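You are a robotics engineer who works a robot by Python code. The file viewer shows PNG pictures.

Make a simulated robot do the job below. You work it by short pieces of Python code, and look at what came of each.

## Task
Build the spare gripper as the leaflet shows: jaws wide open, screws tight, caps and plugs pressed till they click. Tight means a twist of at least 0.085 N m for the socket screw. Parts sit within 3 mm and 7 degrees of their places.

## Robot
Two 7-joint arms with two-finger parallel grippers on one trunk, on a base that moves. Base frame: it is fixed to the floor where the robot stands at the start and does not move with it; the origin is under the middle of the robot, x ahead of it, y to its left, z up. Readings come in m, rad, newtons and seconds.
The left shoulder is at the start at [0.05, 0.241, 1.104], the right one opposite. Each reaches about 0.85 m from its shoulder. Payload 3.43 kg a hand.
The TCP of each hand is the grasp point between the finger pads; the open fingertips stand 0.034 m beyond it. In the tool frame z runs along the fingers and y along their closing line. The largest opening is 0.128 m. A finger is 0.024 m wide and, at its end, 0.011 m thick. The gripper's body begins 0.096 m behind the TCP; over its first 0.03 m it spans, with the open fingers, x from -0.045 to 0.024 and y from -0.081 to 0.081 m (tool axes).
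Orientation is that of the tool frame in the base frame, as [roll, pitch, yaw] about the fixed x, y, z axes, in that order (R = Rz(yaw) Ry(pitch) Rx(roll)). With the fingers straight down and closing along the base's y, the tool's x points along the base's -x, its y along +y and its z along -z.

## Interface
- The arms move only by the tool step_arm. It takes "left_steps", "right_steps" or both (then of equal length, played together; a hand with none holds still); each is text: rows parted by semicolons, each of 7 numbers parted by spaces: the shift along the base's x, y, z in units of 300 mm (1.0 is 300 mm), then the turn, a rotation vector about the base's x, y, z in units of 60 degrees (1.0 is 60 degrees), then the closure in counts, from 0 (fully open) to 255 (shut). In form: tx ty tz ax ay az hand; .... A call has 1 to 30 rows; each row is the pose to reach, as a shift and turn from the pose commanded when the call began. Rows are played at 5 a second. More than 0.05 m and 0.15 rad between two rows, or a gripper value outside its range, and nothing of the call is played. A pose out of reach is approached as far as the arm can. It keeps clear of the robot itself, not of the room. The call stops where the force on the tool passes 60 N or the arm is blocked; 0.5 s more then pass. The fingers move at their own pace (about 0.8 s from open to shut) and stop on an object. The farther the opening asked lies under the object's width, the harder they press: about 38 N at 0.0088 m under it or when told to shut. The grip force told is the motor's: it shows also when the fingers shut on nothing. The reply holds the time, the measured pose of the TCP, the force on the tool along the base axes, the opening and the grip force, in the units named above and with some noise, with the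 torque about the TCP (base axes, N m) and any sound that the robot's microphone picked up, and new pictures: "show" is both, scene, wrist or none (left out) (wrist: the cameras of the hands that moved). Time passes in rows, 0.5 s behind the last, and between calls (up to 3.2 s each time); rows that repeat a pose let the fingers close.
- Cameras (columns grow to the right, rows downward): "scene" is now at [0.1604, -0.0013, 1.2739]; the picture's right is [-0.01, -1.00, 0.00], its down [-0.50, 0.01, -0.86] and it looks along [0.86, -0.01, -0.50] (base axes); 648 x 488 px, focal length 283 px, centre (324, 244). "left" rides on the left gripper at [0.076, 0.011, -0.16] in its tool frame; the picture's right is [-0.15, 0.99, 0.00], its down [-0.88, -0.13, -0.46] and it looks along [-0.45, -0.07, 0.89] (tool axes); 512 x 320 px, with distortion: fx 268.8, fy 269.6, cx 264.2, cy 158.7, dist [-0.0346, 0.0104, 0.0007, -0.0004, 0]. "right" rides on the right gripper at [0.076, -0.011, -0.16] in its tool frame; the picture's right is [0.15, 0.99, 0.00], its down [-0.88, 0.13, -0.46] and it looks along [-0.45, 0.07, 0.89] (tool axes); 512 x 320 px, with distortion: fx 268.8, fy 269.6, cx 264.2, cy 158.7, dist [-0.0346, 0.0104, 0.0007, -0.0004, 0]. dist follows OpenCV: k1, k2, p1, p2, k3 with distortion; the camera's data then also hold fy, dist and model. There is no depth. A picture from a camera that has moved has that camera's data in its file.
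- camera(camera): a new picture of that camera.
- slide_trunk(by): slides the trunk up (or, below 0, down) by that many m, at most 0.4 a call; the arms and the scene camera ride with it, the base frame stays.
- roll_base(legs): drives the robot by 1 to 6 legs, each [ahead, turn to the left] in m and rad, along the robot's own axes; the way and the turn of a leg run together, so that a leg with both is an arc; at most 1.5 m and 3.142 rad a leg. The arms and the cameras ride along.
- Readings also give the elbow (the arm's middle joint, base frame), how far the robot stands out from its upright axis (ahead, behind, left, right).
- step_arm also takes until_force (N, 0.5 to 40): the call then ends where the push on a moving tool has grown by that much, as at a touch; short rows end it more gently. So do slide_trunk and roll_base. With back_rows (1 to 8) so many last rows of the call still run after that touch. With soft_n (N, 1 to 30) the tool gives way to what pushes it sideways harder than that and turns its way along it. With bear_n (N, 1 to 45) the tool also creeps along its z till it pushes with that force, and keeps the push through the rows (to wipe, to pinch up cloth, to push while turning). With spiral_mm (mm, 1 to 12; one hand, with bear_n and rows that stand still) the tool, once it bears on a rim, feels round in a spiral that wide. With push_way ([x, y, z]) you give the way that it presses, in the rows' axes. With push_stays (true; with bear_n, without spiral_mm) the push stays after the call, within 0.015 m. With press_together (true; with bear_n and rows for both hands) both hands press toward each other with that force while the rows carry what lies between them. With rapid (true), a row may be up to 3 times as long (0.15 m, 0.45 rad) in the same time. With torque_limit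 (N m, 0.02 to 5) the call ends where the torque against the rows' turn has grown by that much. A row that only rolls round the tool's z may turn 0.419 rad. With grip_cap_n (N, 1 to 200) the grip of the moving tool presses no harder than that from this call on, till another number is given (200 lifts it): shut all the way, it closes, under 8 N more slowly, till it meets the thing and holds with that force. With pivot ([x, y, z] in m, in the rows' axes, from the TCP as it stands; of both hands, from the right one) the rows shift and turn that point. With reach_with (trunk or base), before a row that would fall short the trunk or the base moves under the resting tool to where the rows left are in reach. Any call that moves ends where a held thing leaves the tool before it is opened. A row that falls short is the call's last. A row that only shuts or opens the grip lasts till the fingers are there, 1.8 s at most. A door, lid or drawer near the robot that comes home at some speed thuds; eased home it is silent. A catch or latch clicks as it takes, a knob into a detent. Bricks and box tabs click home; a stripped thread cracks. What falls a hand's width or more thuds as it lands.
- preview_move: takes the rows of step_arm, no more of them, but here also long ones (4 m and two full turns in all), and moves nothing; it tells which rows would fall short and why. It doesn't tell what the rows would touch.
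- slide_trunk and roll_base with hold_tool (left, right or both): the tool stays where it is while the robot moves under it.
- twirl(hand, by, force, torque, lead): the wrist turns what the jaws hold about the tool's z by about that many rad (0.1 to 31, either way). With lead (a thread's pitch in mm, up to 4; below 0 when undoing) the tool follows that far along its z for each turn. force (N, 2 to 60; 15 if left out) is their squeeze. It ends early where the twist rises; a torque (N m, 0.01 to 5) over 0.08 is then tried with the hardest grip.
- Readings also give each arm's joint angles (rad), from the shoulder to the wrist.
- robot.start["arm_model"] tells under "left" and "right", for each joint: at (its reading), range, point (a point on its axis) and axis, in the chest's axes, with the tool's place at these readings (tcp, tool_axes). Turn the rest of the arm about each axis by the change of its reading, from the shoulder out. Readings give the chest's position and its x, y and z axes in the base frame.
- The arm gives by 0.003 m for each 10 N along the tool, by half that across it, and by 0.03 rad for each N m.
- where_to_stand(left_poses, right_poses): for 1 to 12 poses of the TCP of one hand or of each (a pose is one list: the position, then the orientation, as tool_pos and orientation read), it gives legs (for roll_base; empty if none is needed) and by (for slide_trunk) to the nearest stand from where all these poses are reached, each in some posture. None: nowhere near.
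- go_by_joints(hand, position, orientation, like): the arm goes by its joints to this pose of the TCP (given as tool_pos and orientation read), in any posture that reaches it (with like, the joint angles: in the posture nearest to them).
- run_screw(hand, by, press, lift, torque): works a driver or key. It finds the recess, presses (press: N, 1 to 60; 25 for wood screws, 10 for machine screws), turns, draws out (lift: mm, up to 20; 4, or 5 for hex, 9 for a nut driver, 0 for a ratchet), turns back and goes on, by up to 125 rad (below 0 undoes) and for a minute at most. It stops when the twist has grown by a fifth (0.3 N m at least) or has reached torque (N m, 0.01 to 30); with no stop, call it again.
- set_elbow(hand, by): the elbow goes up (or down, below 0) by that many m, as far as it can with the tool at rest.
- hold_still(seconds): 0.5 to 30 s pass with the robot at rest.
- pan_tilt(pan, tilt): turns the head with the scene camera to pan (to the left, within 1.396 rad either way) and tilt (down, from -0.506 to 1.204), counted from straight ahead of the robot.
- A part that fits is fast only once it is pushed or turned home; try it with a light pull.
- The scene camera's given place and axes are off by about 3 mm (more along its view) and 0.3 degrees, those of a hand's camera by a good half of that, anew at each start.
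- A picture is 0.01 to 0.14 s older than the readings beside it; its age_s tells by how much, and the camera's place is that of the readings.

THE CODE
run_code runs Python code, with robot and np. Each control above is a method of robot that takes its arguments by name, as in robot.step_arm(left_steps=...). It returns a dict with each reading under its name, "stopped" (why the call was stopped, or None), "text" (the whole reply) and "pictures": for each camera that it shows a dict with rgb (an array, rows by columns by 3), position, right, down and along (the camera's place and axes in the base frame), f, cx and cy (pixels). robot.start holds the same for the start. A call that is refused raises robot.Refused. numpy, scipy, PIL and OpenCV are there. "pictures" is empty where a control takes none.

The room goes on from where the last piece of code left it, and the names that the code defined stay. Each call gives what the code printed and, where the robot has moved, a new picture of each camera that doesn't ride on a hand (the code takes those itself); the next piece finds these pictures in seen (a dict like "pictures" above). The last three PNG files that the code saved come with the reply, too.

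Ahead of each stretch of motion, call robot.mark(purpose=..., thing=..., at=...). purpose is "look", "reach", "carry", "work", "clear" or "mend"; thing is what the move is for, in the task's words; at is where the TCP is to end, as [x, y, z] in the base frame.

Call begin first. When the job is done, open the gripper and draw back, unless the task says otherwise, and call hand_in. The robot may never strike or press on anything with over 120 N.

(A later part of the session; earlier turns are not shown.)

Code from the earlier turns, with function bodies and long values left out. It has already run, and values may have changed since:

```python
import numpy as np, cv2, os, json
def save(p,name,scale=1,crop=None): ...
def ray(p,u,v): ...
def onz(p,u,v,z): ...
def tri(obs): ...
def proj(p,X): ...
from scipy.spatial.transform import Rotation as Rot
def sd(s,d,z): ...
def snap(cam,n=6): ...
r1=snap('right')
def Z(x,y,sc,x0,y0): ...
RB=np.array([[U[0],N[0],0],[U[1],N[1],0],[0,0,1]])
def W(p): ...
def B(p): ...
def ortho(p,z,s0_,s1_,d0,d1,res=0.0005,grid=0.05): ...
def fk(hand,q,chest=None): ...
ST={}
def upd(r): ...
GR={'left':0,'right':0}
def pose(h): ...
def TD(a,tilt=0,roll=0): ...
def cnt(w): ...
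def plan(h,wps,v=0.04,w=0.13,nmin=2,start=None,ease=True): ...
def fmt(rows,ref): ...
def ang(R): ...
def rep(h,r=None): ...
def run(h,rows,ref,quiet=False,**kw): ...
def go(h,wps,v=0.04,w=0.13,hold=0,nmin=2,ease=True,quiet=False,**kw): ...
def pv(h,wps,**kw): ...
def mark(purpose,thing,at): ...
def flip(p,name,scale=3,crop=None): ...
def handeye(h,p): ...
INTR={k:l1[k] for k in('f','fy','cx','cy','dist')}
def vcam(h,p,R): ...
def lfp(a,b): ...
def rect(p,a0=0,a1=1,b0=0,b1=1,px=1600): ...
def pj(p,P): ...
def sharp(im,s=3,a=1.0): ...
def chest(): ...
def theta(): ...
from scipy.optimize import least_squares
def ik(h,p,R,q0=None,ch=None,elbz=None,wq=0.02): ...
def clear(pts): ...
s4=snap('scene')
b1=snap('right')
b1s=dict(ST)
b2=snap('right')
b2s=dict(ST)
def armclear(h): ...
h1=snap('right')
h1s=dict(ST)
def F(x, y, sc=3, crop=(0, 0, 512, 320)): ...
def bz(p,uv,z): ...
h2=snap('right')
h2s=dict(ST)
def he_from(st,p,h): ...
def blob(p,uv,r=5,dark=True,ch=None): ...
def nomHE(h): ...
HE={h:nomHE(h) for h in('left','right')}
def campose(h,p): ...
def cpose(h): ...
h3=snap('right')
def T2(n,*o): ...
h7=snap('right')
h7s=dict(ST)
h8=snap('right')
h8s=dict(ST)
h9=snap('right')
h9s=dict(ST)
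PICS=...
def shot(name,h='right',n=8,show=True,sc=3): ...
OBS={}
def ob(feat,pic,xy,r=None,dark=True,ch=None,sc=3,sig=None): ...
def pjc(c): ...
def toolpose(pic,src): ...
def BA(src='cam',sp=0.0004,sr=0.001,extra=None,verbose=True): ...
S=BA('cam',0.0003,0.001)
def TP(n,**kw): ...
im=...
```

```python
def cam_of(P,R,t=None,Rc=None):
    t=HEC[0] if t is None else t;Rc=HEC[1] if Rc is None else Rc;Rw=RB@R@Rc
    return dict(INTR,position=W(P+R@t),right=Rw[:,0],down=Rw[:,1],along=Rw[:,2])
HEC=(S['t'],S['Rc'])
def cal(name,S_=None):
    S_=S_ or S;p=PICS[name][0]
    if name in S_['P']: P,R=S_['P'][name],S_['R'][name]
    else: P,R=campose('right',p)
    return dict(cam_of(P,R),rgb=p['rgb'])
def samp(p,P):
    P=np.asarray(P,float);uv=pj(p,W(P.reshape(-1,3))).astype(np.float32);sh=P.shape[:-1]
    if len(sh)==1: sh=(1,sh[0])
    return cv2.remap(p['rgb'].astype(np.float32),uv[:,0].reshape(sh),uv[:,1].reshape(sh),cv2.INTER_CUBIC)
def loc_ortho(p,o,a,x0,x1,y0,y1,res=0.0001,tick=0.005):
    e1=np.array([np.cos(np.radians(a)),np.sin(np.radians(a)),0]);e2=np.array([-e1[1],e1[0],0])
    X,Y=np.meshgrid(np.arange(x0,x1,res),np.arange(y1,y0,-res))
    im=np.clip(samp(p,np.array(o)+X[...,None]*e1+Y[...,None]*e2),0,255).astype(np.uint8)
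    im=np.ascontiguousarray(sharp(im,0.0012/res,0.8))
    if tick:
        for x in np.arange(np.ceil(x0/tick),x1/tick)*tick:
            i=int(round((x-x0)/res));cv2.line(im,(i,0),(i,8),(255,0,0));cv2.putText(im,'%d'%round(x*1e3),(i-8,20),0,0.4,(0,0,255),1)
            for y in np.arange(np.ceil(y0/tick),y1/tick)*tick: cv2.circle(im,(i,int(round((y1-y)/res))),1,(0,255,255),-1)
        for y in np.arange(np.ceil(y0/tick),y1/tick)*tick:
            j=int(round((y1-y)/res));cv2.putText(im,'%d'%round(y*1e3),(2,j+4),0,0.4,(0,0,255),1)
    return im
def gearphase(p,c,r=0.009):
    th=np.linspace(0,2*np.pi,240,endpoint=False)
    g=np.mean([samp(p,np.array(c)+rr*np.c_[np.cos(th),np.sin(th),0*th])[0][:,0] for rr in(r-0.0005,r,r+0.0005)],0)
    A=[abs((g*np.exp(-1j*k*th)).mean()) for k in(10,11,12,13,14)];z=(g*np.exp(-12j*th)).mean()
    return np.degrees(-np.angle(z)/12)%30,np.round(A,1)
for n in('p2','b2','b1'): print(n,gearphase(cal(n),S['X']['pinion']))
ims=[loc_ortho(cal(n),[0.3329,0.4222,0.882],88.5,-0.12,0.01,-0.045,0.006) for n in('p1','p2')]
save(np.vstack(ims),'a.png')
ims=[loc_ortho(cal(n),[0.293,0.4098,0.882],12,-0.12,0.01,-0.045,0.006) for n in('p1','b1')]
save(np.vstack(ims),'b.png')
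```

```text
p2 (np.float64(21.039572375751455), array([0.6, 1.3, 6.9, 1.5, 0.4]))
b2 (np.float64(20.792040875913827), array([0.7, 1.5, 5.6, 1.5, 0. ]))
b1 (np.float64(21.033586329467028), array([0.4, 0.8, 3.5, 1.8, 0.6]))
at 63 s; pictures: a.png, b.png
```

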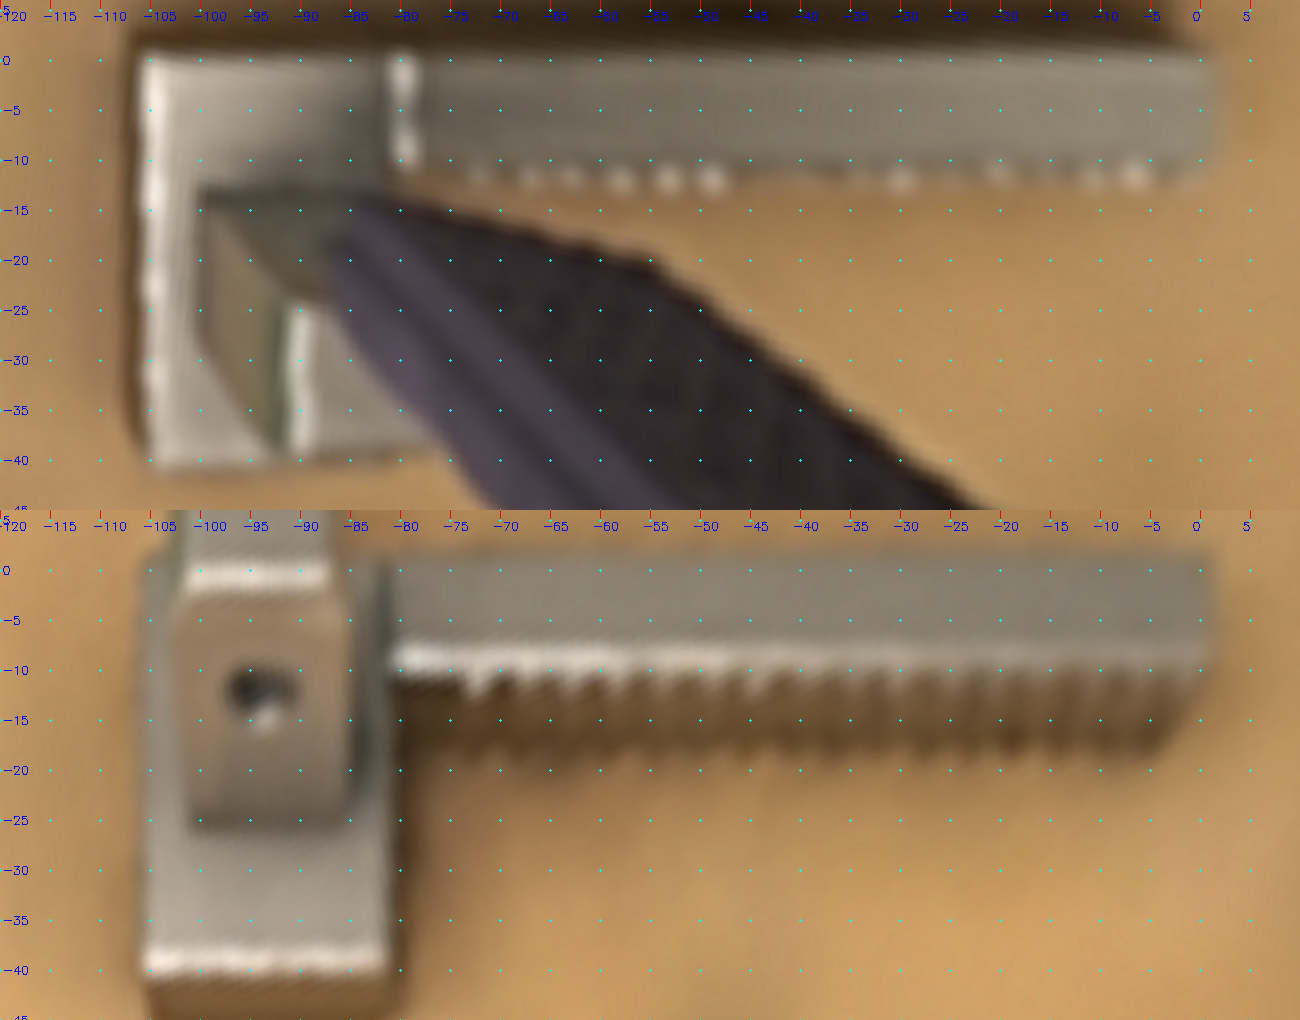

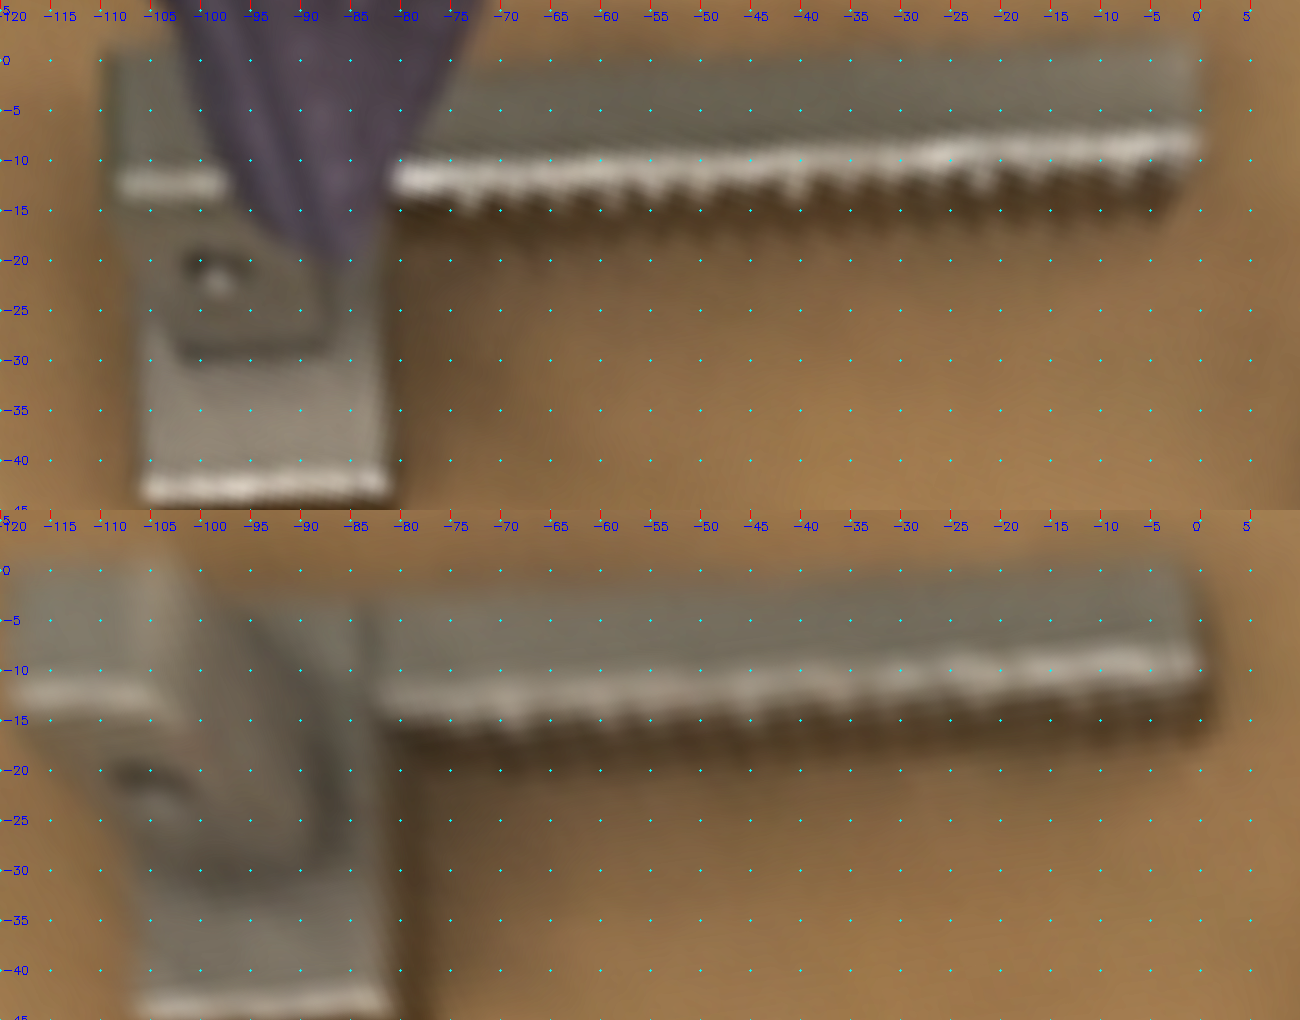

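```python
CMD={}
def meas(h):
    a=pose(h);b=cpose(h)
    if h=='left': return a
    return (a[0]+b[0])/2,Rot.from_matrix([a[1],b[1]]).mean().as_matrix()
def sync(h,tgt=None,k=0.3):
    m=meas(h)
    if tgt is None or np.linalg.norm(m[0]-tgt[0])>0.004 or Rot.from_matrix(m[1]@tgt[1].T).magnitude()>0.03: CMD[h]=m
    else: CMD[h]=(tgt[0]+k*(m[0]-tgt[0]),(Rot.from_rotvec(k*Rot.from_matrix(m[1]@tgt[1].T).as_rotvec()).as_matrix()@tgt[1]))
def rep(h,r=None):
    p,R=meas(h)
    print(h,'t',ST['t'],'p',p,'az %.2f'%np.degrees(np.arctan2(-R[0,1],R[1,1])),'z',np.round(R[:,2],3),'F',np.round(np.array(ST[h+'_force'])@RB,1),'M',np.round(np.array(ST[h+'_torque'])@RB,2),'w',ST[h+'_width'],'g',ST[h+'_grip_force'],'q',np.round(ST[h+'_joint angles'],2))
    if r is not None:
        known=('t:','left_tool','right_tool','left_ori','right_ori','left_force:','right_force:','left_torque:','right_torque:','left_width','right_width','left_grip','right_grip','left_joint','right_joint','left_elbow','right_elbow','trunk travel','robot x','stands out','chest','head pan','right joints allow','left joints allow')
        for l in r['text'].split('\n'):
            if not l.startswith(known): print('   >>',l)
def run(h,rows,ref,quiet=False,k=0.3,**kw):
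    r=None
    while rows:
        n=len(rows) if len(rows)<=30 else int(np.ceil(len(rows)/np.ceil(len(rows)/30)))
        part,rows=rows[:n],rows[n:]
        r=upd(robot.step_arm(**{h+'_steps':fmt(part,ref)},**kw));GR[h]=round(part[-1][2]);ref=part[-1][:2]
        if r['stopped']: break
    sync(h,None if (r['stopped'] or 'bear_n' in kw) else ref,k)
    if not quiet or r['stopped']: rep(h,r)
    return r
def go(h,wps,v=0.04,w=0.13,hold=0,nmin=2,ease=True,quiet=False,grip=None,**kw):
    rows,ref=plan(h,wps,v,w,nmin,start=CMD[h],ease=ease);rows=rows+[rows[-1]]*hold
    if grip is not None: rows.append((rows[-1][0],rows[-1][1],grip))
    return run(h,rows,ref,quiet,**kw)
def rel(h,dps,R=None,g=None,**kw):
    p0,R0=CMD[h];rows=[(p0+np.array(d,float),R0 if R is None else R,GR[h] if g is None else (g[i] if isinstance(g,list) else g)) for i,d in enumerate(dps)]
    kw.setdefault('k',0);return run(h,rows,(p0,R0),**kw)
def pv(h,wps,**kw):
    rows,ref=plan(h,wps,start=CMD[h],**kw);idx=np.unique(np.linspace(0,len(rows)-1,min(30,len(rows))).round().astype(int))
    print(len(rows),'rows:',robot.preview_move(**{h+'_steps':fmt([rows[i] for i in idx],ref)})['text'])
sync('right');sync('left')
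print('blue corner',bz(cal('p2'),F(612,642),0.87),bz(cal('p2'),F(633,590),0.87),bz(cal('b2'),F(569,835),0.915))
pv('right',[([0.5185,0.410,0.94],TD(96)),([0.5185,0.410,0.90],TD(96))])
go('right',[([0.5185,0.410,0.945],TD(96),cnt(0.030))],v=0.025)
shot('p3');
```

```text
blue corner [0.4671 0.4019 0.87  ] [0.4706 0.4221 0.87  ] [0.4751 0.4087 0.915 ]
3 rows: every row is in reach
right t 64.0 p [0.5177 0.409  0.9444] az 96.06 z [ 0.006  0.001 -1.   ] F [0.1 0.9 0. ] M [-0.01  0.01  0.02] w 0.0298 g 0.0 q [ 1.53  2.51 -1.45  1.48 -1.55  1.67 -2.76]
p3 cam-derived [0.5179 0.4092 0.9441] az 96.01 [ 0.0055  0.0006 -1.    ]
at 64 s; pictures: scene, p3.png
```

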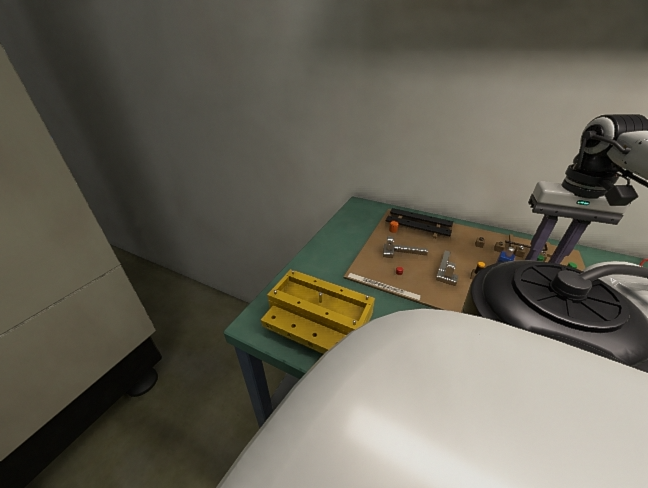

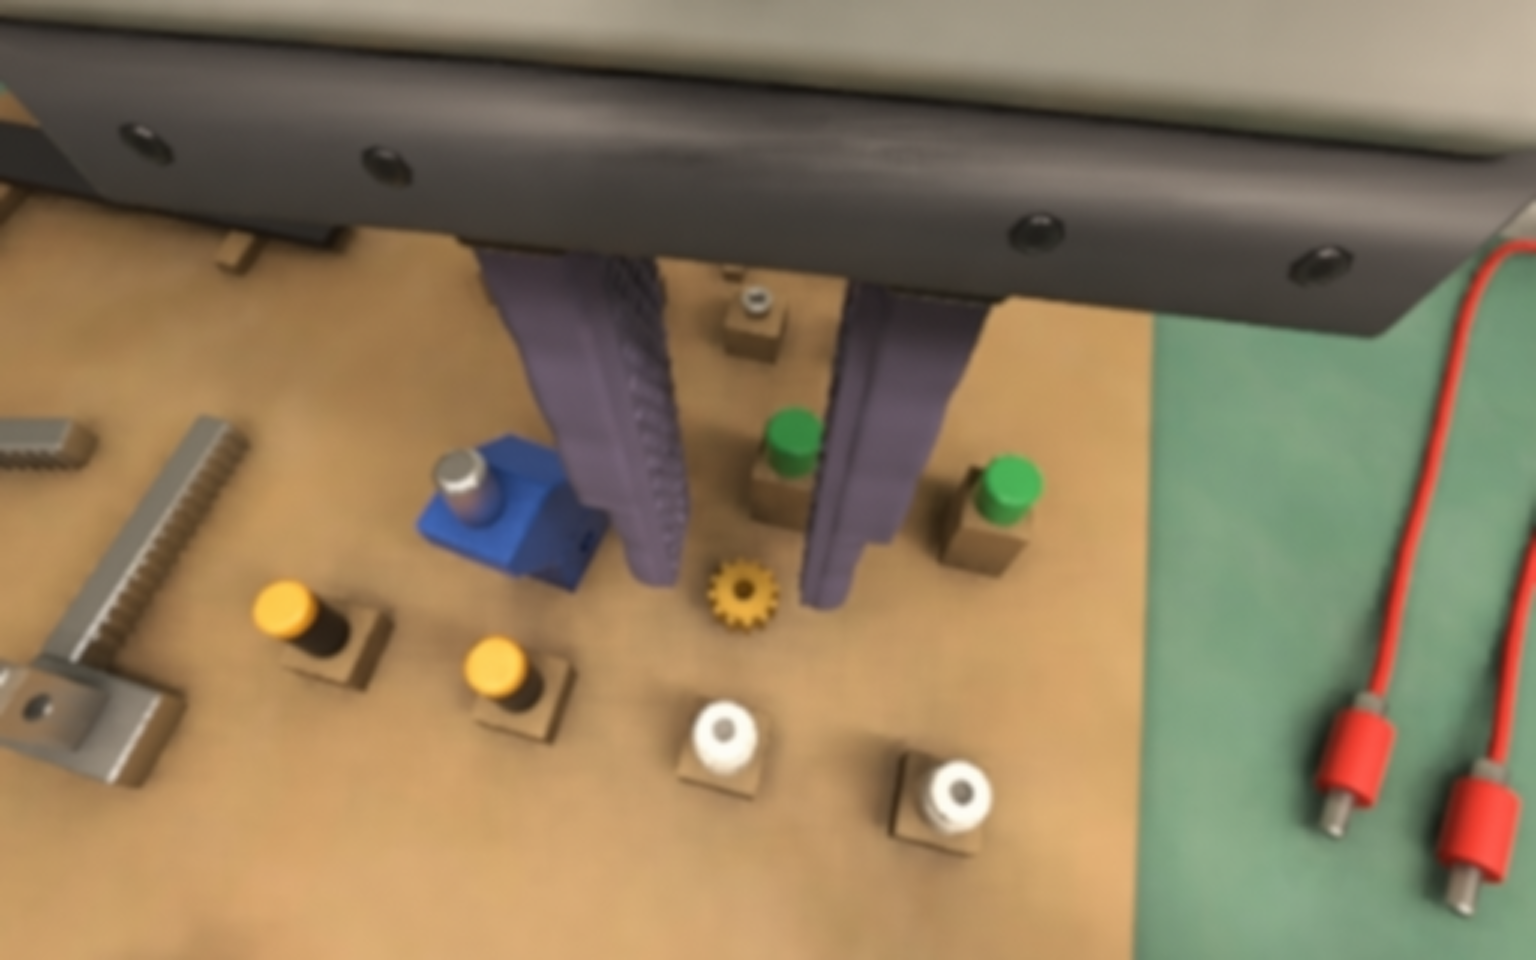

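```python
def tproj(Pt,he=None):
    t,Rc=he or HEC;return pjc((np.atleast_2d(Pt)-t)@Rc)
def tray(uv,z,he=None):
    t,Rc=he or HEC
    K=np.array([[INTR['f'],0,INTR['cx']],[0,INTR['fy'],INTR['cy']],[0,0,1]])
    x,y=cv2.undistortPoints(np.array([[uv]],float),K,np.array(INTR['dist'],float)).ravel();d=Rc@[x,y,1]
    return t+d*(z-t[2])/d[2]
def view(p,box,sc=8,pts=(),lines=(),sh=0.8):
    # box in the flipped 3x picture: x0,y0,x1,y1; pts, lines in raw pixels
    x0,y0,x1,y1=[int(v/3) for v in box];im=np.ascontiguousarray(p['rgb'][::-1,::-1][y0:y1,x0:x1])
    im=cv2.resize(im,None,fx=sc,fy=sc,interpolation=cv2.INTER_CUBIC)
    if sh: im=np.ascontiguousarray(sharp(im,1.3*sc,sh))
    def m(uv): uv=np.atleast_2d(uv);return np.c_[(511-uv[:,0]-x0+.5)*sc-.5,(319-uv[:,1]-y0+.5)*sc-.5]
    for uv in pts:
        for q in m(uv): cv2.drawMarker(im,(int(round(q[0])),int(round(q[1]))),(0,255,255),cv2.MARKER_CROSS,9,1)
    for i,l in enumerate(lines): cv2.polylines(im,[(m(l)*16).round().astype(np.int32)],False,(255,0,0),1,cv2.LINE_AA,4)
    return im
def V(x,y,box,sc=8):
    x0,y0=int(box[0]/3),int(box[1]/3);return (511-x0-((x+.5)/sc-.5),319-y0-((y+.5)/sc-.5))
def fingerlines(w):
    L=[]
    for s in(-1,1):
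        y=s*w/2;L.append(tproj([[.012,y,0],[.012,y,.034],[-.012,y,.034],[-.012,y,0]]));L.append(tproj([[.012,y,.034],[.012,y+s*.011,.034],[.012,y+s*.011,0.01]]))
    return L
save(np.vstack([view(p3,(480,420,1050,660),8,lines=fingerlines(0.0298)),view(h2,(480,420,1050,660),8,lines=fingerlines(0.10))]),'a.png')
for f,xy,r in[('pinion',(744,590),4.5),('w1',(723,729),4),('w2',(962,792),4)]: ob(f,'p3',xy,r)
for f,xy in[('scr3',(757,298)),('g2',(1012,483)),('o1',(285,608)),('o2',(496,666)),('fpin1',(458,467))]: ob(f,'p3',xy)
S=BA('cam',0.0004,0.001);HEC=(S['t'],S['Rc'])
print(S['X']['pinion'],S['R']['p3'].T@(S['X']['pinion']-S['P']['p3']))
```

```text
cam cost 26.8 he dt mm [ 0.7345 -0.635   0.7355] +- [0.8695 1.0058 1.1809] drot deg [-0.0037  0.1862  0.0694] +- [0.1249 0.1132 0.0826] rms px 0.278
[0.5182 0.4096 0.883 ] [-0.0005  0.      0.0611]
at 64 s; pictures: a.png
```

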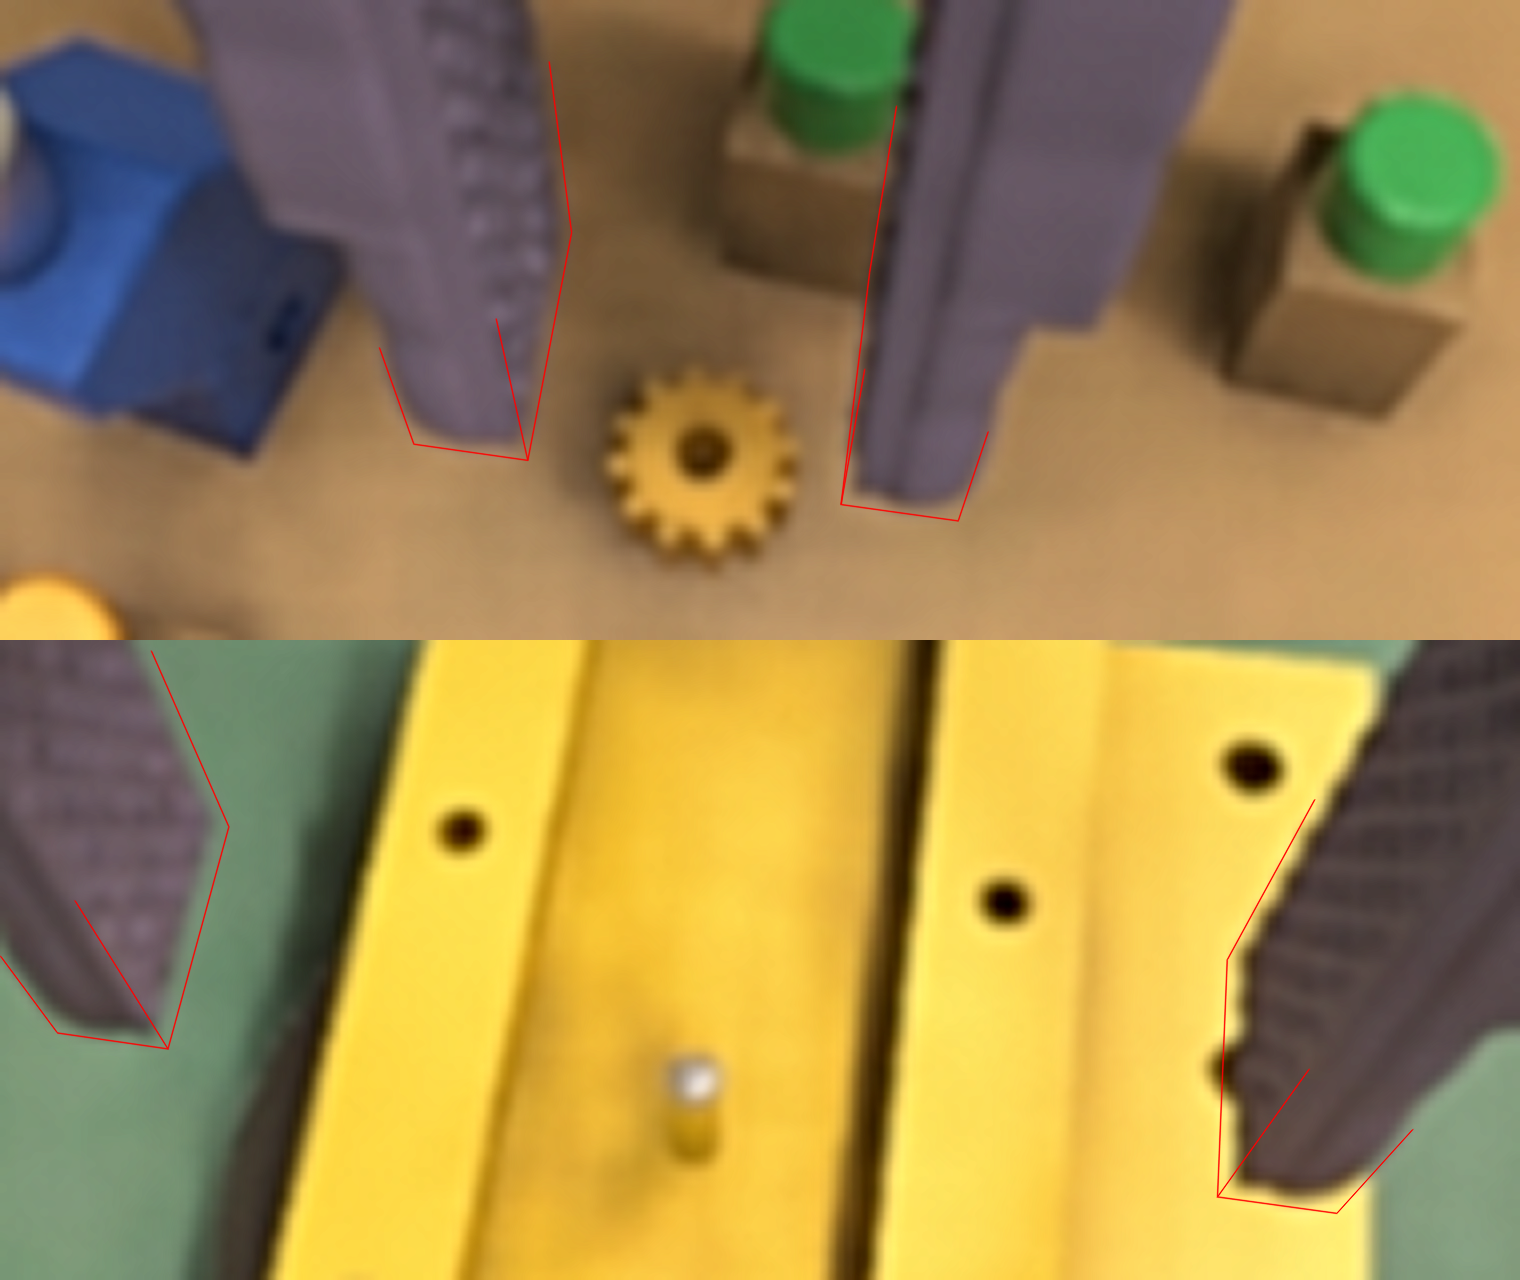

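```python
p0,R0=CMD['right'];m=meas('right')[0];dx=np.r_[(S['X']['pinion']-S['P']['p3'])[:2],0]
zs=[0.935,0.924,0.915,0.910,0.908,0.9065,0.905,0.9035,0.902,0.9005,0.899,0.8975,0.896]
r=rel('right',[dx+[0,0,z-m[2]] for z in zs],R=TD(96),until_force=2.5)
print(r['stopped'],pose('right')[0],cpose('right')[0])
shot('p4',show=False);save(view(p4,(500,380,1000,720),8),'a.png')
```

```text
right t 67.2 p [0.5172 0.4089 0.902 ] az 96.06 z [ 0.007  0.001 -1.   ] F [ 0.1  0.1 -0.1] M [-0.01  0.01  0.02] w 0.0297 g 0.1 q [ 1.58  2.51 -1.56  1.48 -1.59  1.59 -2.76]
   >> stopped in row 11 (right hand): the force on the tool changed by as much as was asked; the commanded pose now lies on the row's line, as far along as the tool got
stopped in row 11 (right hand): the force on the tool changed by as much as was asked; the commanded pose now lies on the row's line, as far along as the tool got [0.5177 0.4086 0.9021] [0.5167 0.4092 0.902 ]
p4 cam-derived [0.5167 0.4092 0.902 ] az 96.06 [ 0.0082  0.0017 -1.    ]
at 67 s; pictures: scene, a.png
```

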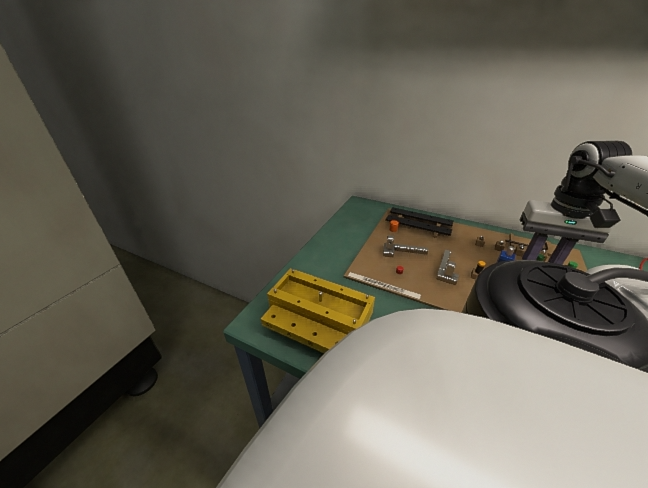

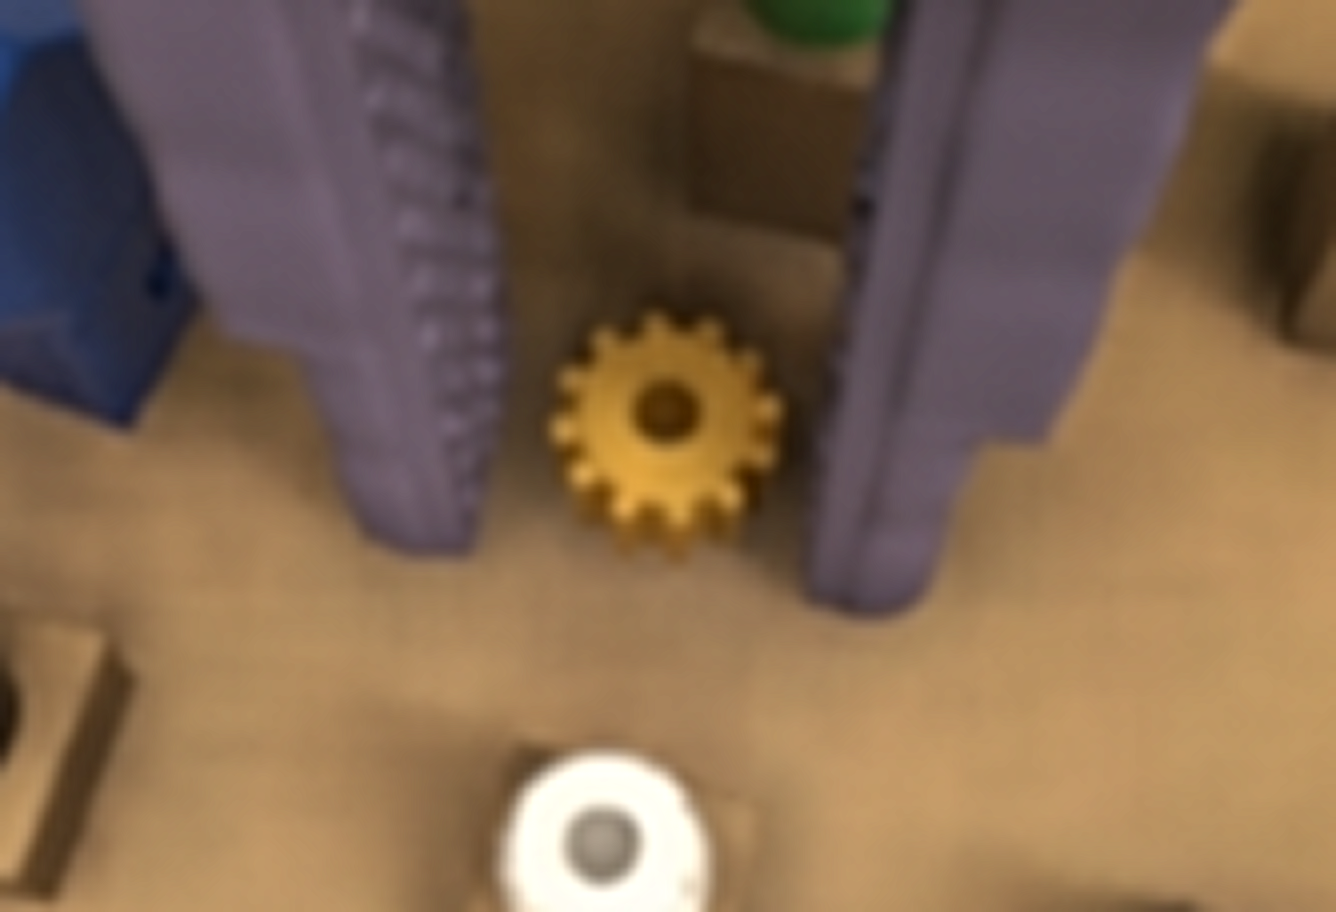

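```python
uv=blob(p4,V(665,410,(500,380)),5.5);off=tray(uv,0.022);print(uv,off)
ZB=0.868
d=CMD['right'][1]@np.r_[off[:2],0]
r=rel('right',[d+[0,0,0.004],d+[0,0,0.004]],g=[GR['right'],255])
shot('p5',show=False);uv=blob(p5,V(665,430,(500,380)),5.5);print(uv,tray(uv,0.026))
save(view(p5,(500,380,1000,720),8),'a.png')
pv('right',[([0.5175,0.409,0.99],None),([0.42,0.32,1.01],None),([0.15,0.115,0.985],TD(94))])
```

```text
(np.float64(262.14832415461905), np.float64(141.67357496587965)) [-0.0014 -0.0009  0.022 ]
right t 68.0 p [0.517  0.4117 0.9064] az 96.07 z [ 0.006  0.002 -1.   ] F [-0.6  1.   0.4] M [-0.01  0.   -0.05] w 0.0155 g 38.2 q [ 1.58  2.51 -1.55  1.48 -1.58  1.6  -2.77]
p5 cam-derived [0.5172 0.4116 0.9063] az 96.10 [ 0.0051  0.0021 -1.    ]
(np.float64(264.020724320819), np.float64(137.10476136643865)) [0.0008 0.0002 0.026 ]
18 rows: every row is in reach
at 68 s; pictures: scene, a.png
```

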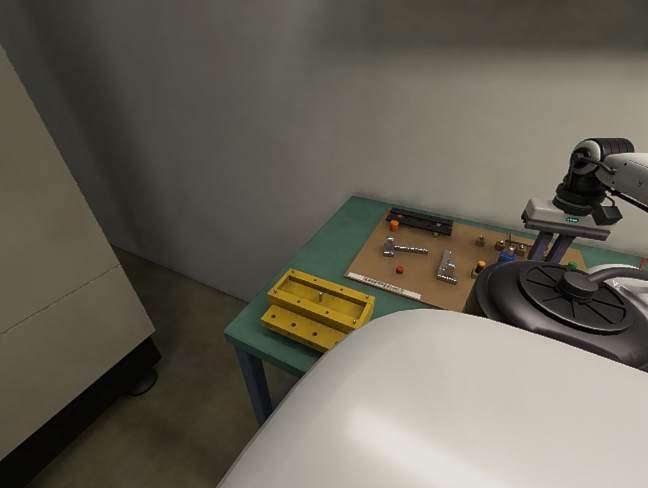

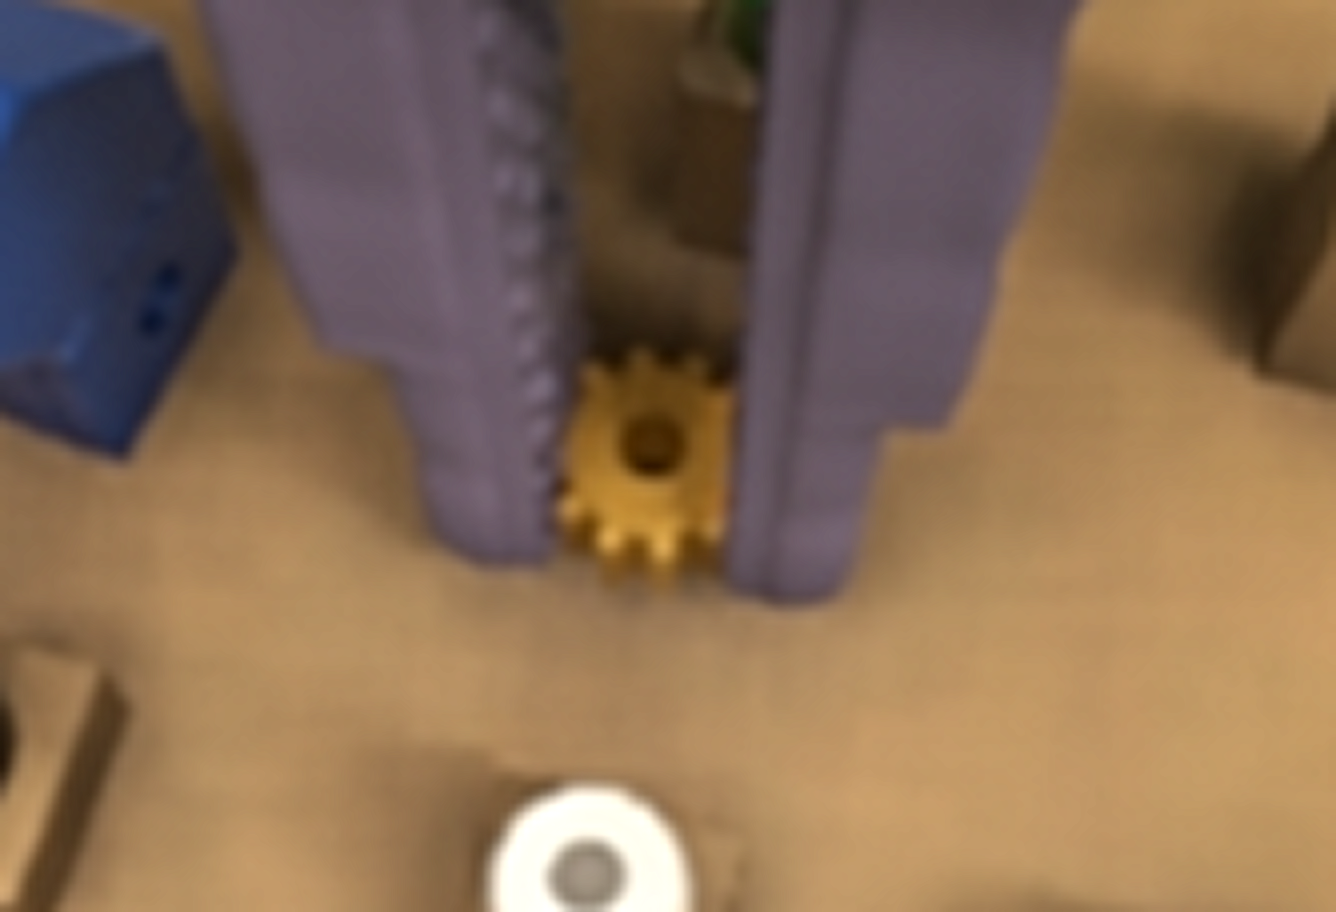

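```python
mark('carry','pinion',[0.146,0.11,0.95])
go('right',[([0.517,0.411,0.975],None),([0.45,0.335,1.015],None),([0.25,0.17,1.015],None),([0.1464,0.1105,0.998],TD(94))])
shot('q1');
```

```text
right t 72.1 p [0.1471 0.1127 0.9985] az 93.73 z [-0.004 -0.004 -1.   ] F [ 0.  -0.4  0.1] M [-0.03  0.02 -0.01] w 0.0155 g 37.8 q [ 1.01  1.6  -0.65  2.22 -1.33  1.84 -1.03]
q1 cam-derived [0.1471 0.1124 0.9985] az 93.75 [-0.0041 -0.005  -1.    ]
at 72 s; pictures: scene, q1.png
```

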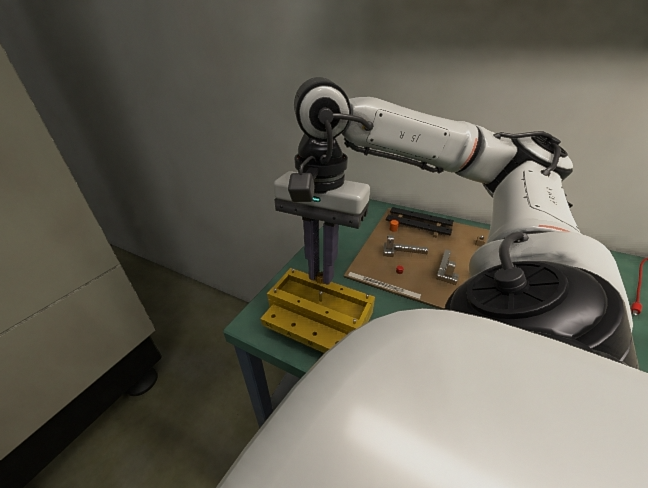

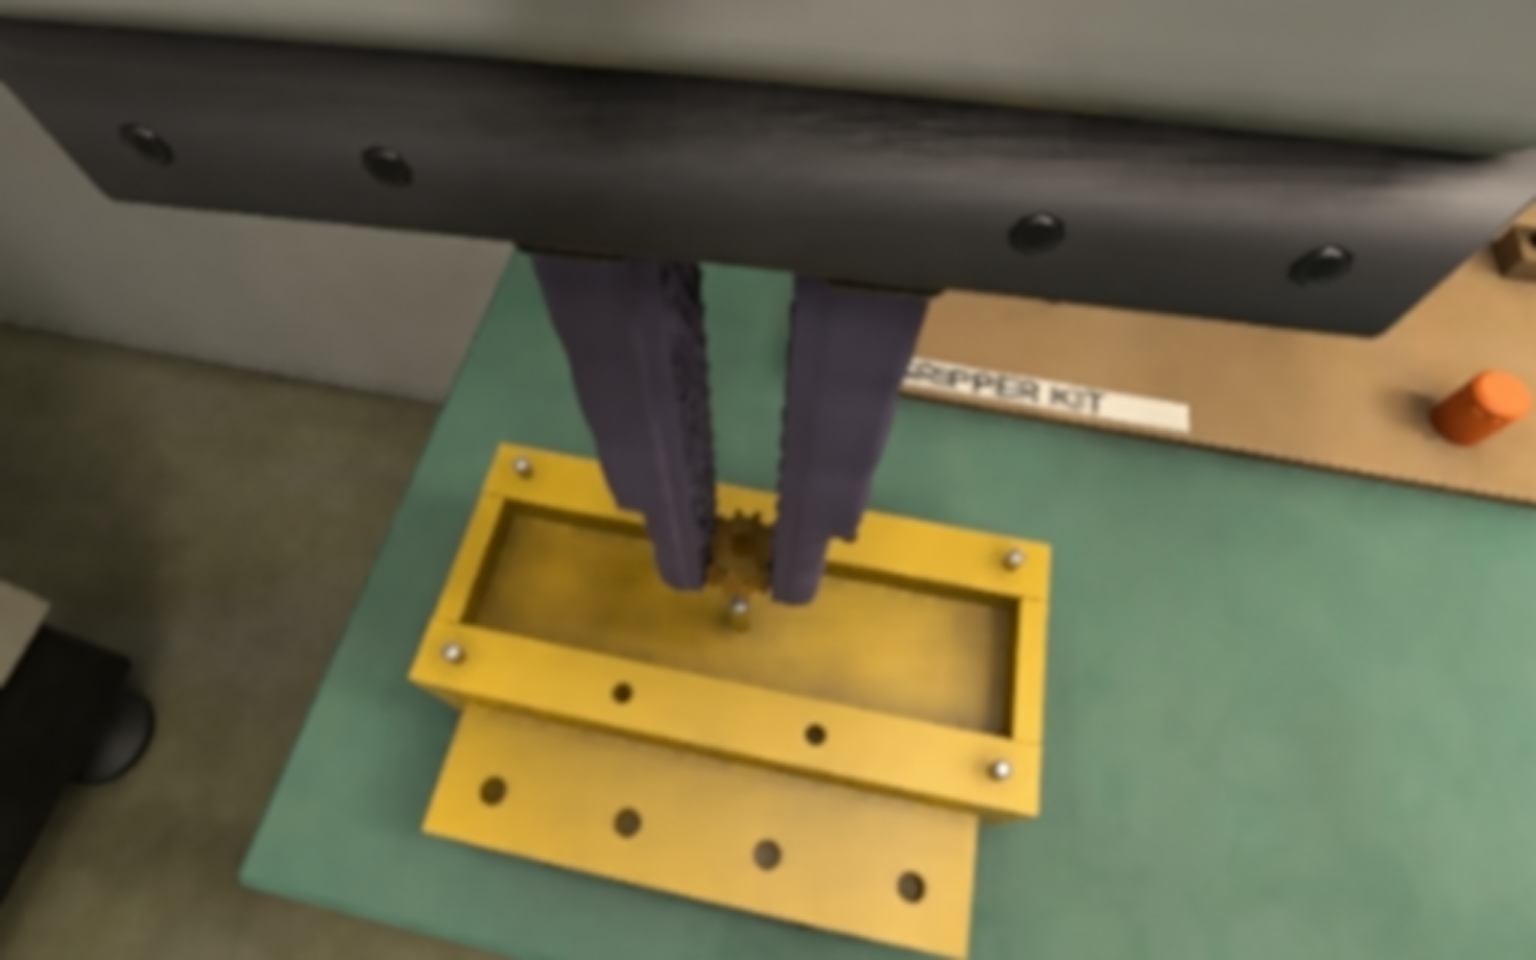

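```python
for f,xy in[('H_fl',(622,692)),('H_fr',(815,734)),('H_l1',(493,791)),('H_l2',(627,822)),('H_l3',(767,854)),('H_l4',(911,886))]: ob(f,'q1',xy,6.5)
ob('H_l1','h7',(653,571),8.5,sc=2);ob('H_l2','h7',(654,449),8,sc=2)
for k in('H_l2','H_l3'):
    for pic,xy in[('h8',{'H_l2':(908,825),'H_l3':(939,697)}[k]),('h9',{'H_l2':(904,836),'H_l3':(935,707)}[k])]: ob(k,pic,xy,6.5)
ob('pinion','p4',(500+665*3/8,380+410*3/8),5.5);ob('w1','p4',(498+602*3/8,378+845*3/8),6)
OBS['pinion'].pop('p1',None)
ob('orc','p1',(1279,823));ob('orc','q1',(1502,396));ob('lab','p1',(880,933));ob('lab','q1',(1188,403));ob('lab','h8',(563,272));ob('lab','h9',(561,277))
HM0=np.array([0.028,0.031,0.063,0.024,0.021,0.063])
def hmodel(m):
    a,b,ly,lz,l1_,l2_=m
    return {'bl':(-a,b,0),'br':(a,b,0),'fl':(-a,-b,0),'fr':(a,-b,0),'l1':(-l2_,-ly,-lz),'l2':(-l1_,-ly,-lz),'l3':(l1_,-ly,-lz),'l4':(l2_,-ly,-lz)}
def Rz(a): return np.array([[np.cos(a),-np.sin(a),0],[np.sin(a),np.cos(a),0],[0,0,1]])
HE0=nomHE('right')
def BA(src='mix',sp=0.0005,sr=0.001,extra=None,verbose=True,fixm=False):
    feats=[f for f in OBS if len(OBS[f])>=2 and f[:2] not in('H_','A_')];hf=[f for f in OBS if f[:2] in('H_','A_')];allf=feats+hf
    pics=sorted({p for f in allf for p in OBS[f]})
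    X0=np.array([B(tri([(PICS[p][0],*OBS[f][p][0]) for p in OBS[f]])[0]) for f in feats])
    def tp(p):
        if src!='mix': return toolpose(p,src)
        a=toolpose(p,'cam');b=toolpose(p,'tool');return (a[0]+b[0])/2,Rot.from_matrix([a[1],b[1]]).mean().as_matrix()
    TP_=[tp(p) for p in pics];P0=np.array([t[0] for t in TP_]);R0=np.array([t[1] for t in TP_])
    fi=np.array([i for i,f in enumerate(allf) for p in OBS[f]]);pi=np.array([pics.index(p) for f in allf for p in OBS[f]])
    uv=np.array([OBS[f][p][0] for f in allf for p in OBS[f]]);sg=np.array([OBS[f][p][1] for f in allf for p in OBS[f]])
    t0,Rc0=HE0;n=len(pics);nf=3*len(feats)
    def unpack(x):
        t=t0+x[:3];Rc=Rc0@Rot.from_rotvec(x[3:6]).as_matrix();d=x[6:6+6*n].reshape(n,6);X=X0+x[6+6*n:6+6*n+nf].reshape(-1,3);y=x[6+6*n+nf:]
        m=HM0+y[:6];hm=hmodel(m);hp={'A':(np.array([0.9245,0.458,0.924])+y[6:9],y[9]),'H':(np.array([0.146,0.11,0.924])+y[10:13],y[13])}
        XH=np.array([hp[f[0]][0]+Rz(hp[f[0]][1])@hm[f[2:]] for f in hf])
        return t,Rc,P0+d[:,:3],Rot.from_rotvec(d[:,3:]).as_matrix()@R0,np.vstack([X,XH]),d,m,hp
    def f(x):
        t,Rc,P,R,X,d,m,hp=unpack(x);loc=np.einsum('nji,nj->ni',R[pi],X[fi]-P[pi]);e=(pjc((loc-t)@Rc)-uv)/sg[:,None]
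        out=[e.ravel(),x[:3]/0.002,x[3:6]/0.003,(d[:,:3]/sp).ravel(),(d[:,3:]/sr).ravel(),(m-HM0)/(1e-5 if fixm else 0.001),[(hp['A'][0][2]-hp['H'][0][2])/0.0001]]
        i=pics.index('h7');out.append([(R[i].T@(hp['H'][0]-P[i]))[1]/0.0004])
        i=pics.index('p4');out.append([((R[i].T@(X[feats.index('pinion')]-P[i]))[2]-0.022)/0.0007])
        if extra: out.append(extra(dict(zip(allf,X)),t,Rc,dict(zip(pics,P)),dict(zip(pics,R)),hp))
        return np.concatenate(out)
    s=least_squares(f,np.zeros(6+6*n+nf+14),x_scale=1e-3,loss='soft_l1',f_scale=2)
    t,Rc,P,R,X,d,m,hp=unpack(s.x);cov=np.linalg.inv(s.jac.T@s.jac)
    e=s.fun[:2*len(uv)].reshape(-1,2)*sg[:,None]
    if verbose:
        print(src,'cost',round(s.cost,1),'he dt mm',np.round(s.x[:3]*1e3,2),'+-',np.round(np.sqrt(np.diag(cov))[:3]*1e3,2),'drot deg',np.round(np.degrees(s.x[3:6]),3),'rms px',e.std().round(3),'\n   model mm',np.round(m*1e3,2),'H',hp['H'][0],round(np.degrees(hp['H'][1]),2))
    return dict(t=t,Rc=Rc,X=dict(zip(allf,X)),P=dict(zip(pics,P)),R=dict(zip(pics,R)),d=dict(zip(pics,d)),m=m,H=hp['H'],e={(allf[a],pics[b]):x for a,b,x in zip(fi,pi,e)})
for src in('cam','tool','mix'):
    S=BA(src);he=(S['t'],S['Rc'])
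    ax=S['R']['q1'].T@(S['H'][0]+[0,0,0.007]-S['P']['q1']);print('   axle top in tool',ax,'pinion hole',tray((264.02,137.10),0.0263,he))
HEC=(S['t'],S['Rc'])
for k,v in S['e'].items():
    if k[0][:2] in('H_','A_') : print(k,np.round(v,2),end='; ')
print()
for k,v in S['d'].items(): print(k,np.round(v*1e3,2))
```

```text
cam cost 34.0 he dt mm [ 1.19 -0.55  1.63] +- [0.62 0.45 0.92] drot deg [-0.066  0.184  0.17 ] rms px 0.273 
   model mm [28.18 31.22 63.48 24.04 21.2  63.47] H [0.146  0.1101 0.9235] 0.23
   axle top in tool [0.0017 0.001  0.0678] pinion hole [0.0012 0.0003 0.0263]
tool cost 38.2 he dt mm [ 1.64 -0.54  2.66] +- [0.63 0.44 0.97] drot deg [-0.087  0.146  0.179] rms px 0.262 
   model mm [28.09 31.12 63.25 23.96 21.13 63.26] H [0.1463 0.1101 0.9231] 0.15
   axle top in tool [0.0022 0.0008 0.0681] pinion hole [0.002  0.0001 0.0263]
mix cost 32.0 he dt mm [ 1.42 -0.55  2.14] +- [0.61 0.44 0.94] drot deg [-0.079  0.165  0.175] rms px 0.265 
   model mm [28.13 31.17 63.36 24.   21.16 63.36] H [0.1461 0.1101 0.9234] 0.19
   axle top in tool [0.0019 0.0009 0.0679] pinion hole [0.0016 0.0002 0.0263]
('A_bl', 'h1') [0.09 0.06]; ('A_bl', 'h2') [0.09 0.06]; ('A_br', 'h1') [ 0.   -0.01]; ('A_br', 'h2') [ 0.12 -0.09]; ('A_fl', 'h1') [-0.01 -0.02]; ('A_fl', 'h2') [-0.08  0.11]; ('A_fr', 'h1') [-0.02 -0.01]; ('A_fr', 'h2') [ 0.06 -0.04]; ('A_l1', 'h1') [ 0.01 -0.03]; ('A_l1', 'h2') [-0.08 -0.01]; ('A_l2', 'h1') [0.03 0.02]; ('A_l2', 'h2') [-0.05 -0.13]; ('A_l4', 'h1') [-0.15  0.01]; ('A_l4', 'h2') [-0.05  0.16]; ('H_bl', 'h8') [-0.14 -0.03]; ('H_bl', 'h9') [-0.04 -0.12]; ('H_bl', 'h7') [-0.16 -0.12]; ('H_br', 'h8') [-0.   -0.02]; ('H_br', 'h9') [0.05 0.12]; ('H_br', 'h7') [ 0.02 -0.03]; ('H_fl', 'h8') [0.03 0.05]; ('H_fl', 'h9') [-0.08 -0.  ]; ('H_fl', 'h7') [-0.01  0.02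]; ('H_fl', 'q1') [-0.01  0.01]; ('H_fr', 'h8') [-0.03  0.1 ]; ('H_fr', 'h9') [-0.06  0.01]; ('H_fr', 'h7') [-0.01  0.03]; ('H_fr', 'q1') [-0.06  0.08]; ('H_l2', 'h8') [ 0.17 -0.08]; ('H_l2', 'h9') [ 0.19 -0.04]; ('H_l2', 'h7') [-0.1   0.11]; ('H_l2', 'q1') [-0.05 -0.01]; ('H_l3', 'h8') [-0.01  0.01]; ('H_l3', 'h9') [ 0.   -0.01]; ('H_l3', 'q1') [ 0.16 -0.09]; ('H_l1', 'q1') [-0.08  0.02]; ('H_l1', 'h7') [0.15 0.01]; ('H_l4', 'q1') [0.08 0.  ]; 
b1 [-0.45  0.07 -0.24 -0.4  -0.11  0.76]
b2 [ 0.   -0.28 -0.18 -0.2  -0.05 -1.1 ]
h1 [-0.05 -0.05  0.18 -0.07 -0.06 -0.34]
h2 [ 0.05  0.05  0.72 -0.24 -0.01  0.32]
h7 [ 0.1   0.13 -0.21  0.16 -0.13  0.57]
h8 [ 0.64 -0.1  -0.27 -0.06 -0.35 -0.19]
h9 [-0.43  0.21  0.15  0.3   0.07  0.  ]
p1 [-0.4   0.08 -0.16  0.07  0.2  -0.09]
p2 [ 0.19 -0.14  0.4   0.4   0.55  0.43]
p3 [ 0.35 -0.03 -0.13  0.07 -0.06 -0.02]
p4 [-0.08  0.36  0.17 -0.06  0.    0.02]
q1 [ 0.1  -0.28 -0.29 -0.17 -0.05 -0.66]
at 72 s; pictures: none, as the robot has not moved
```

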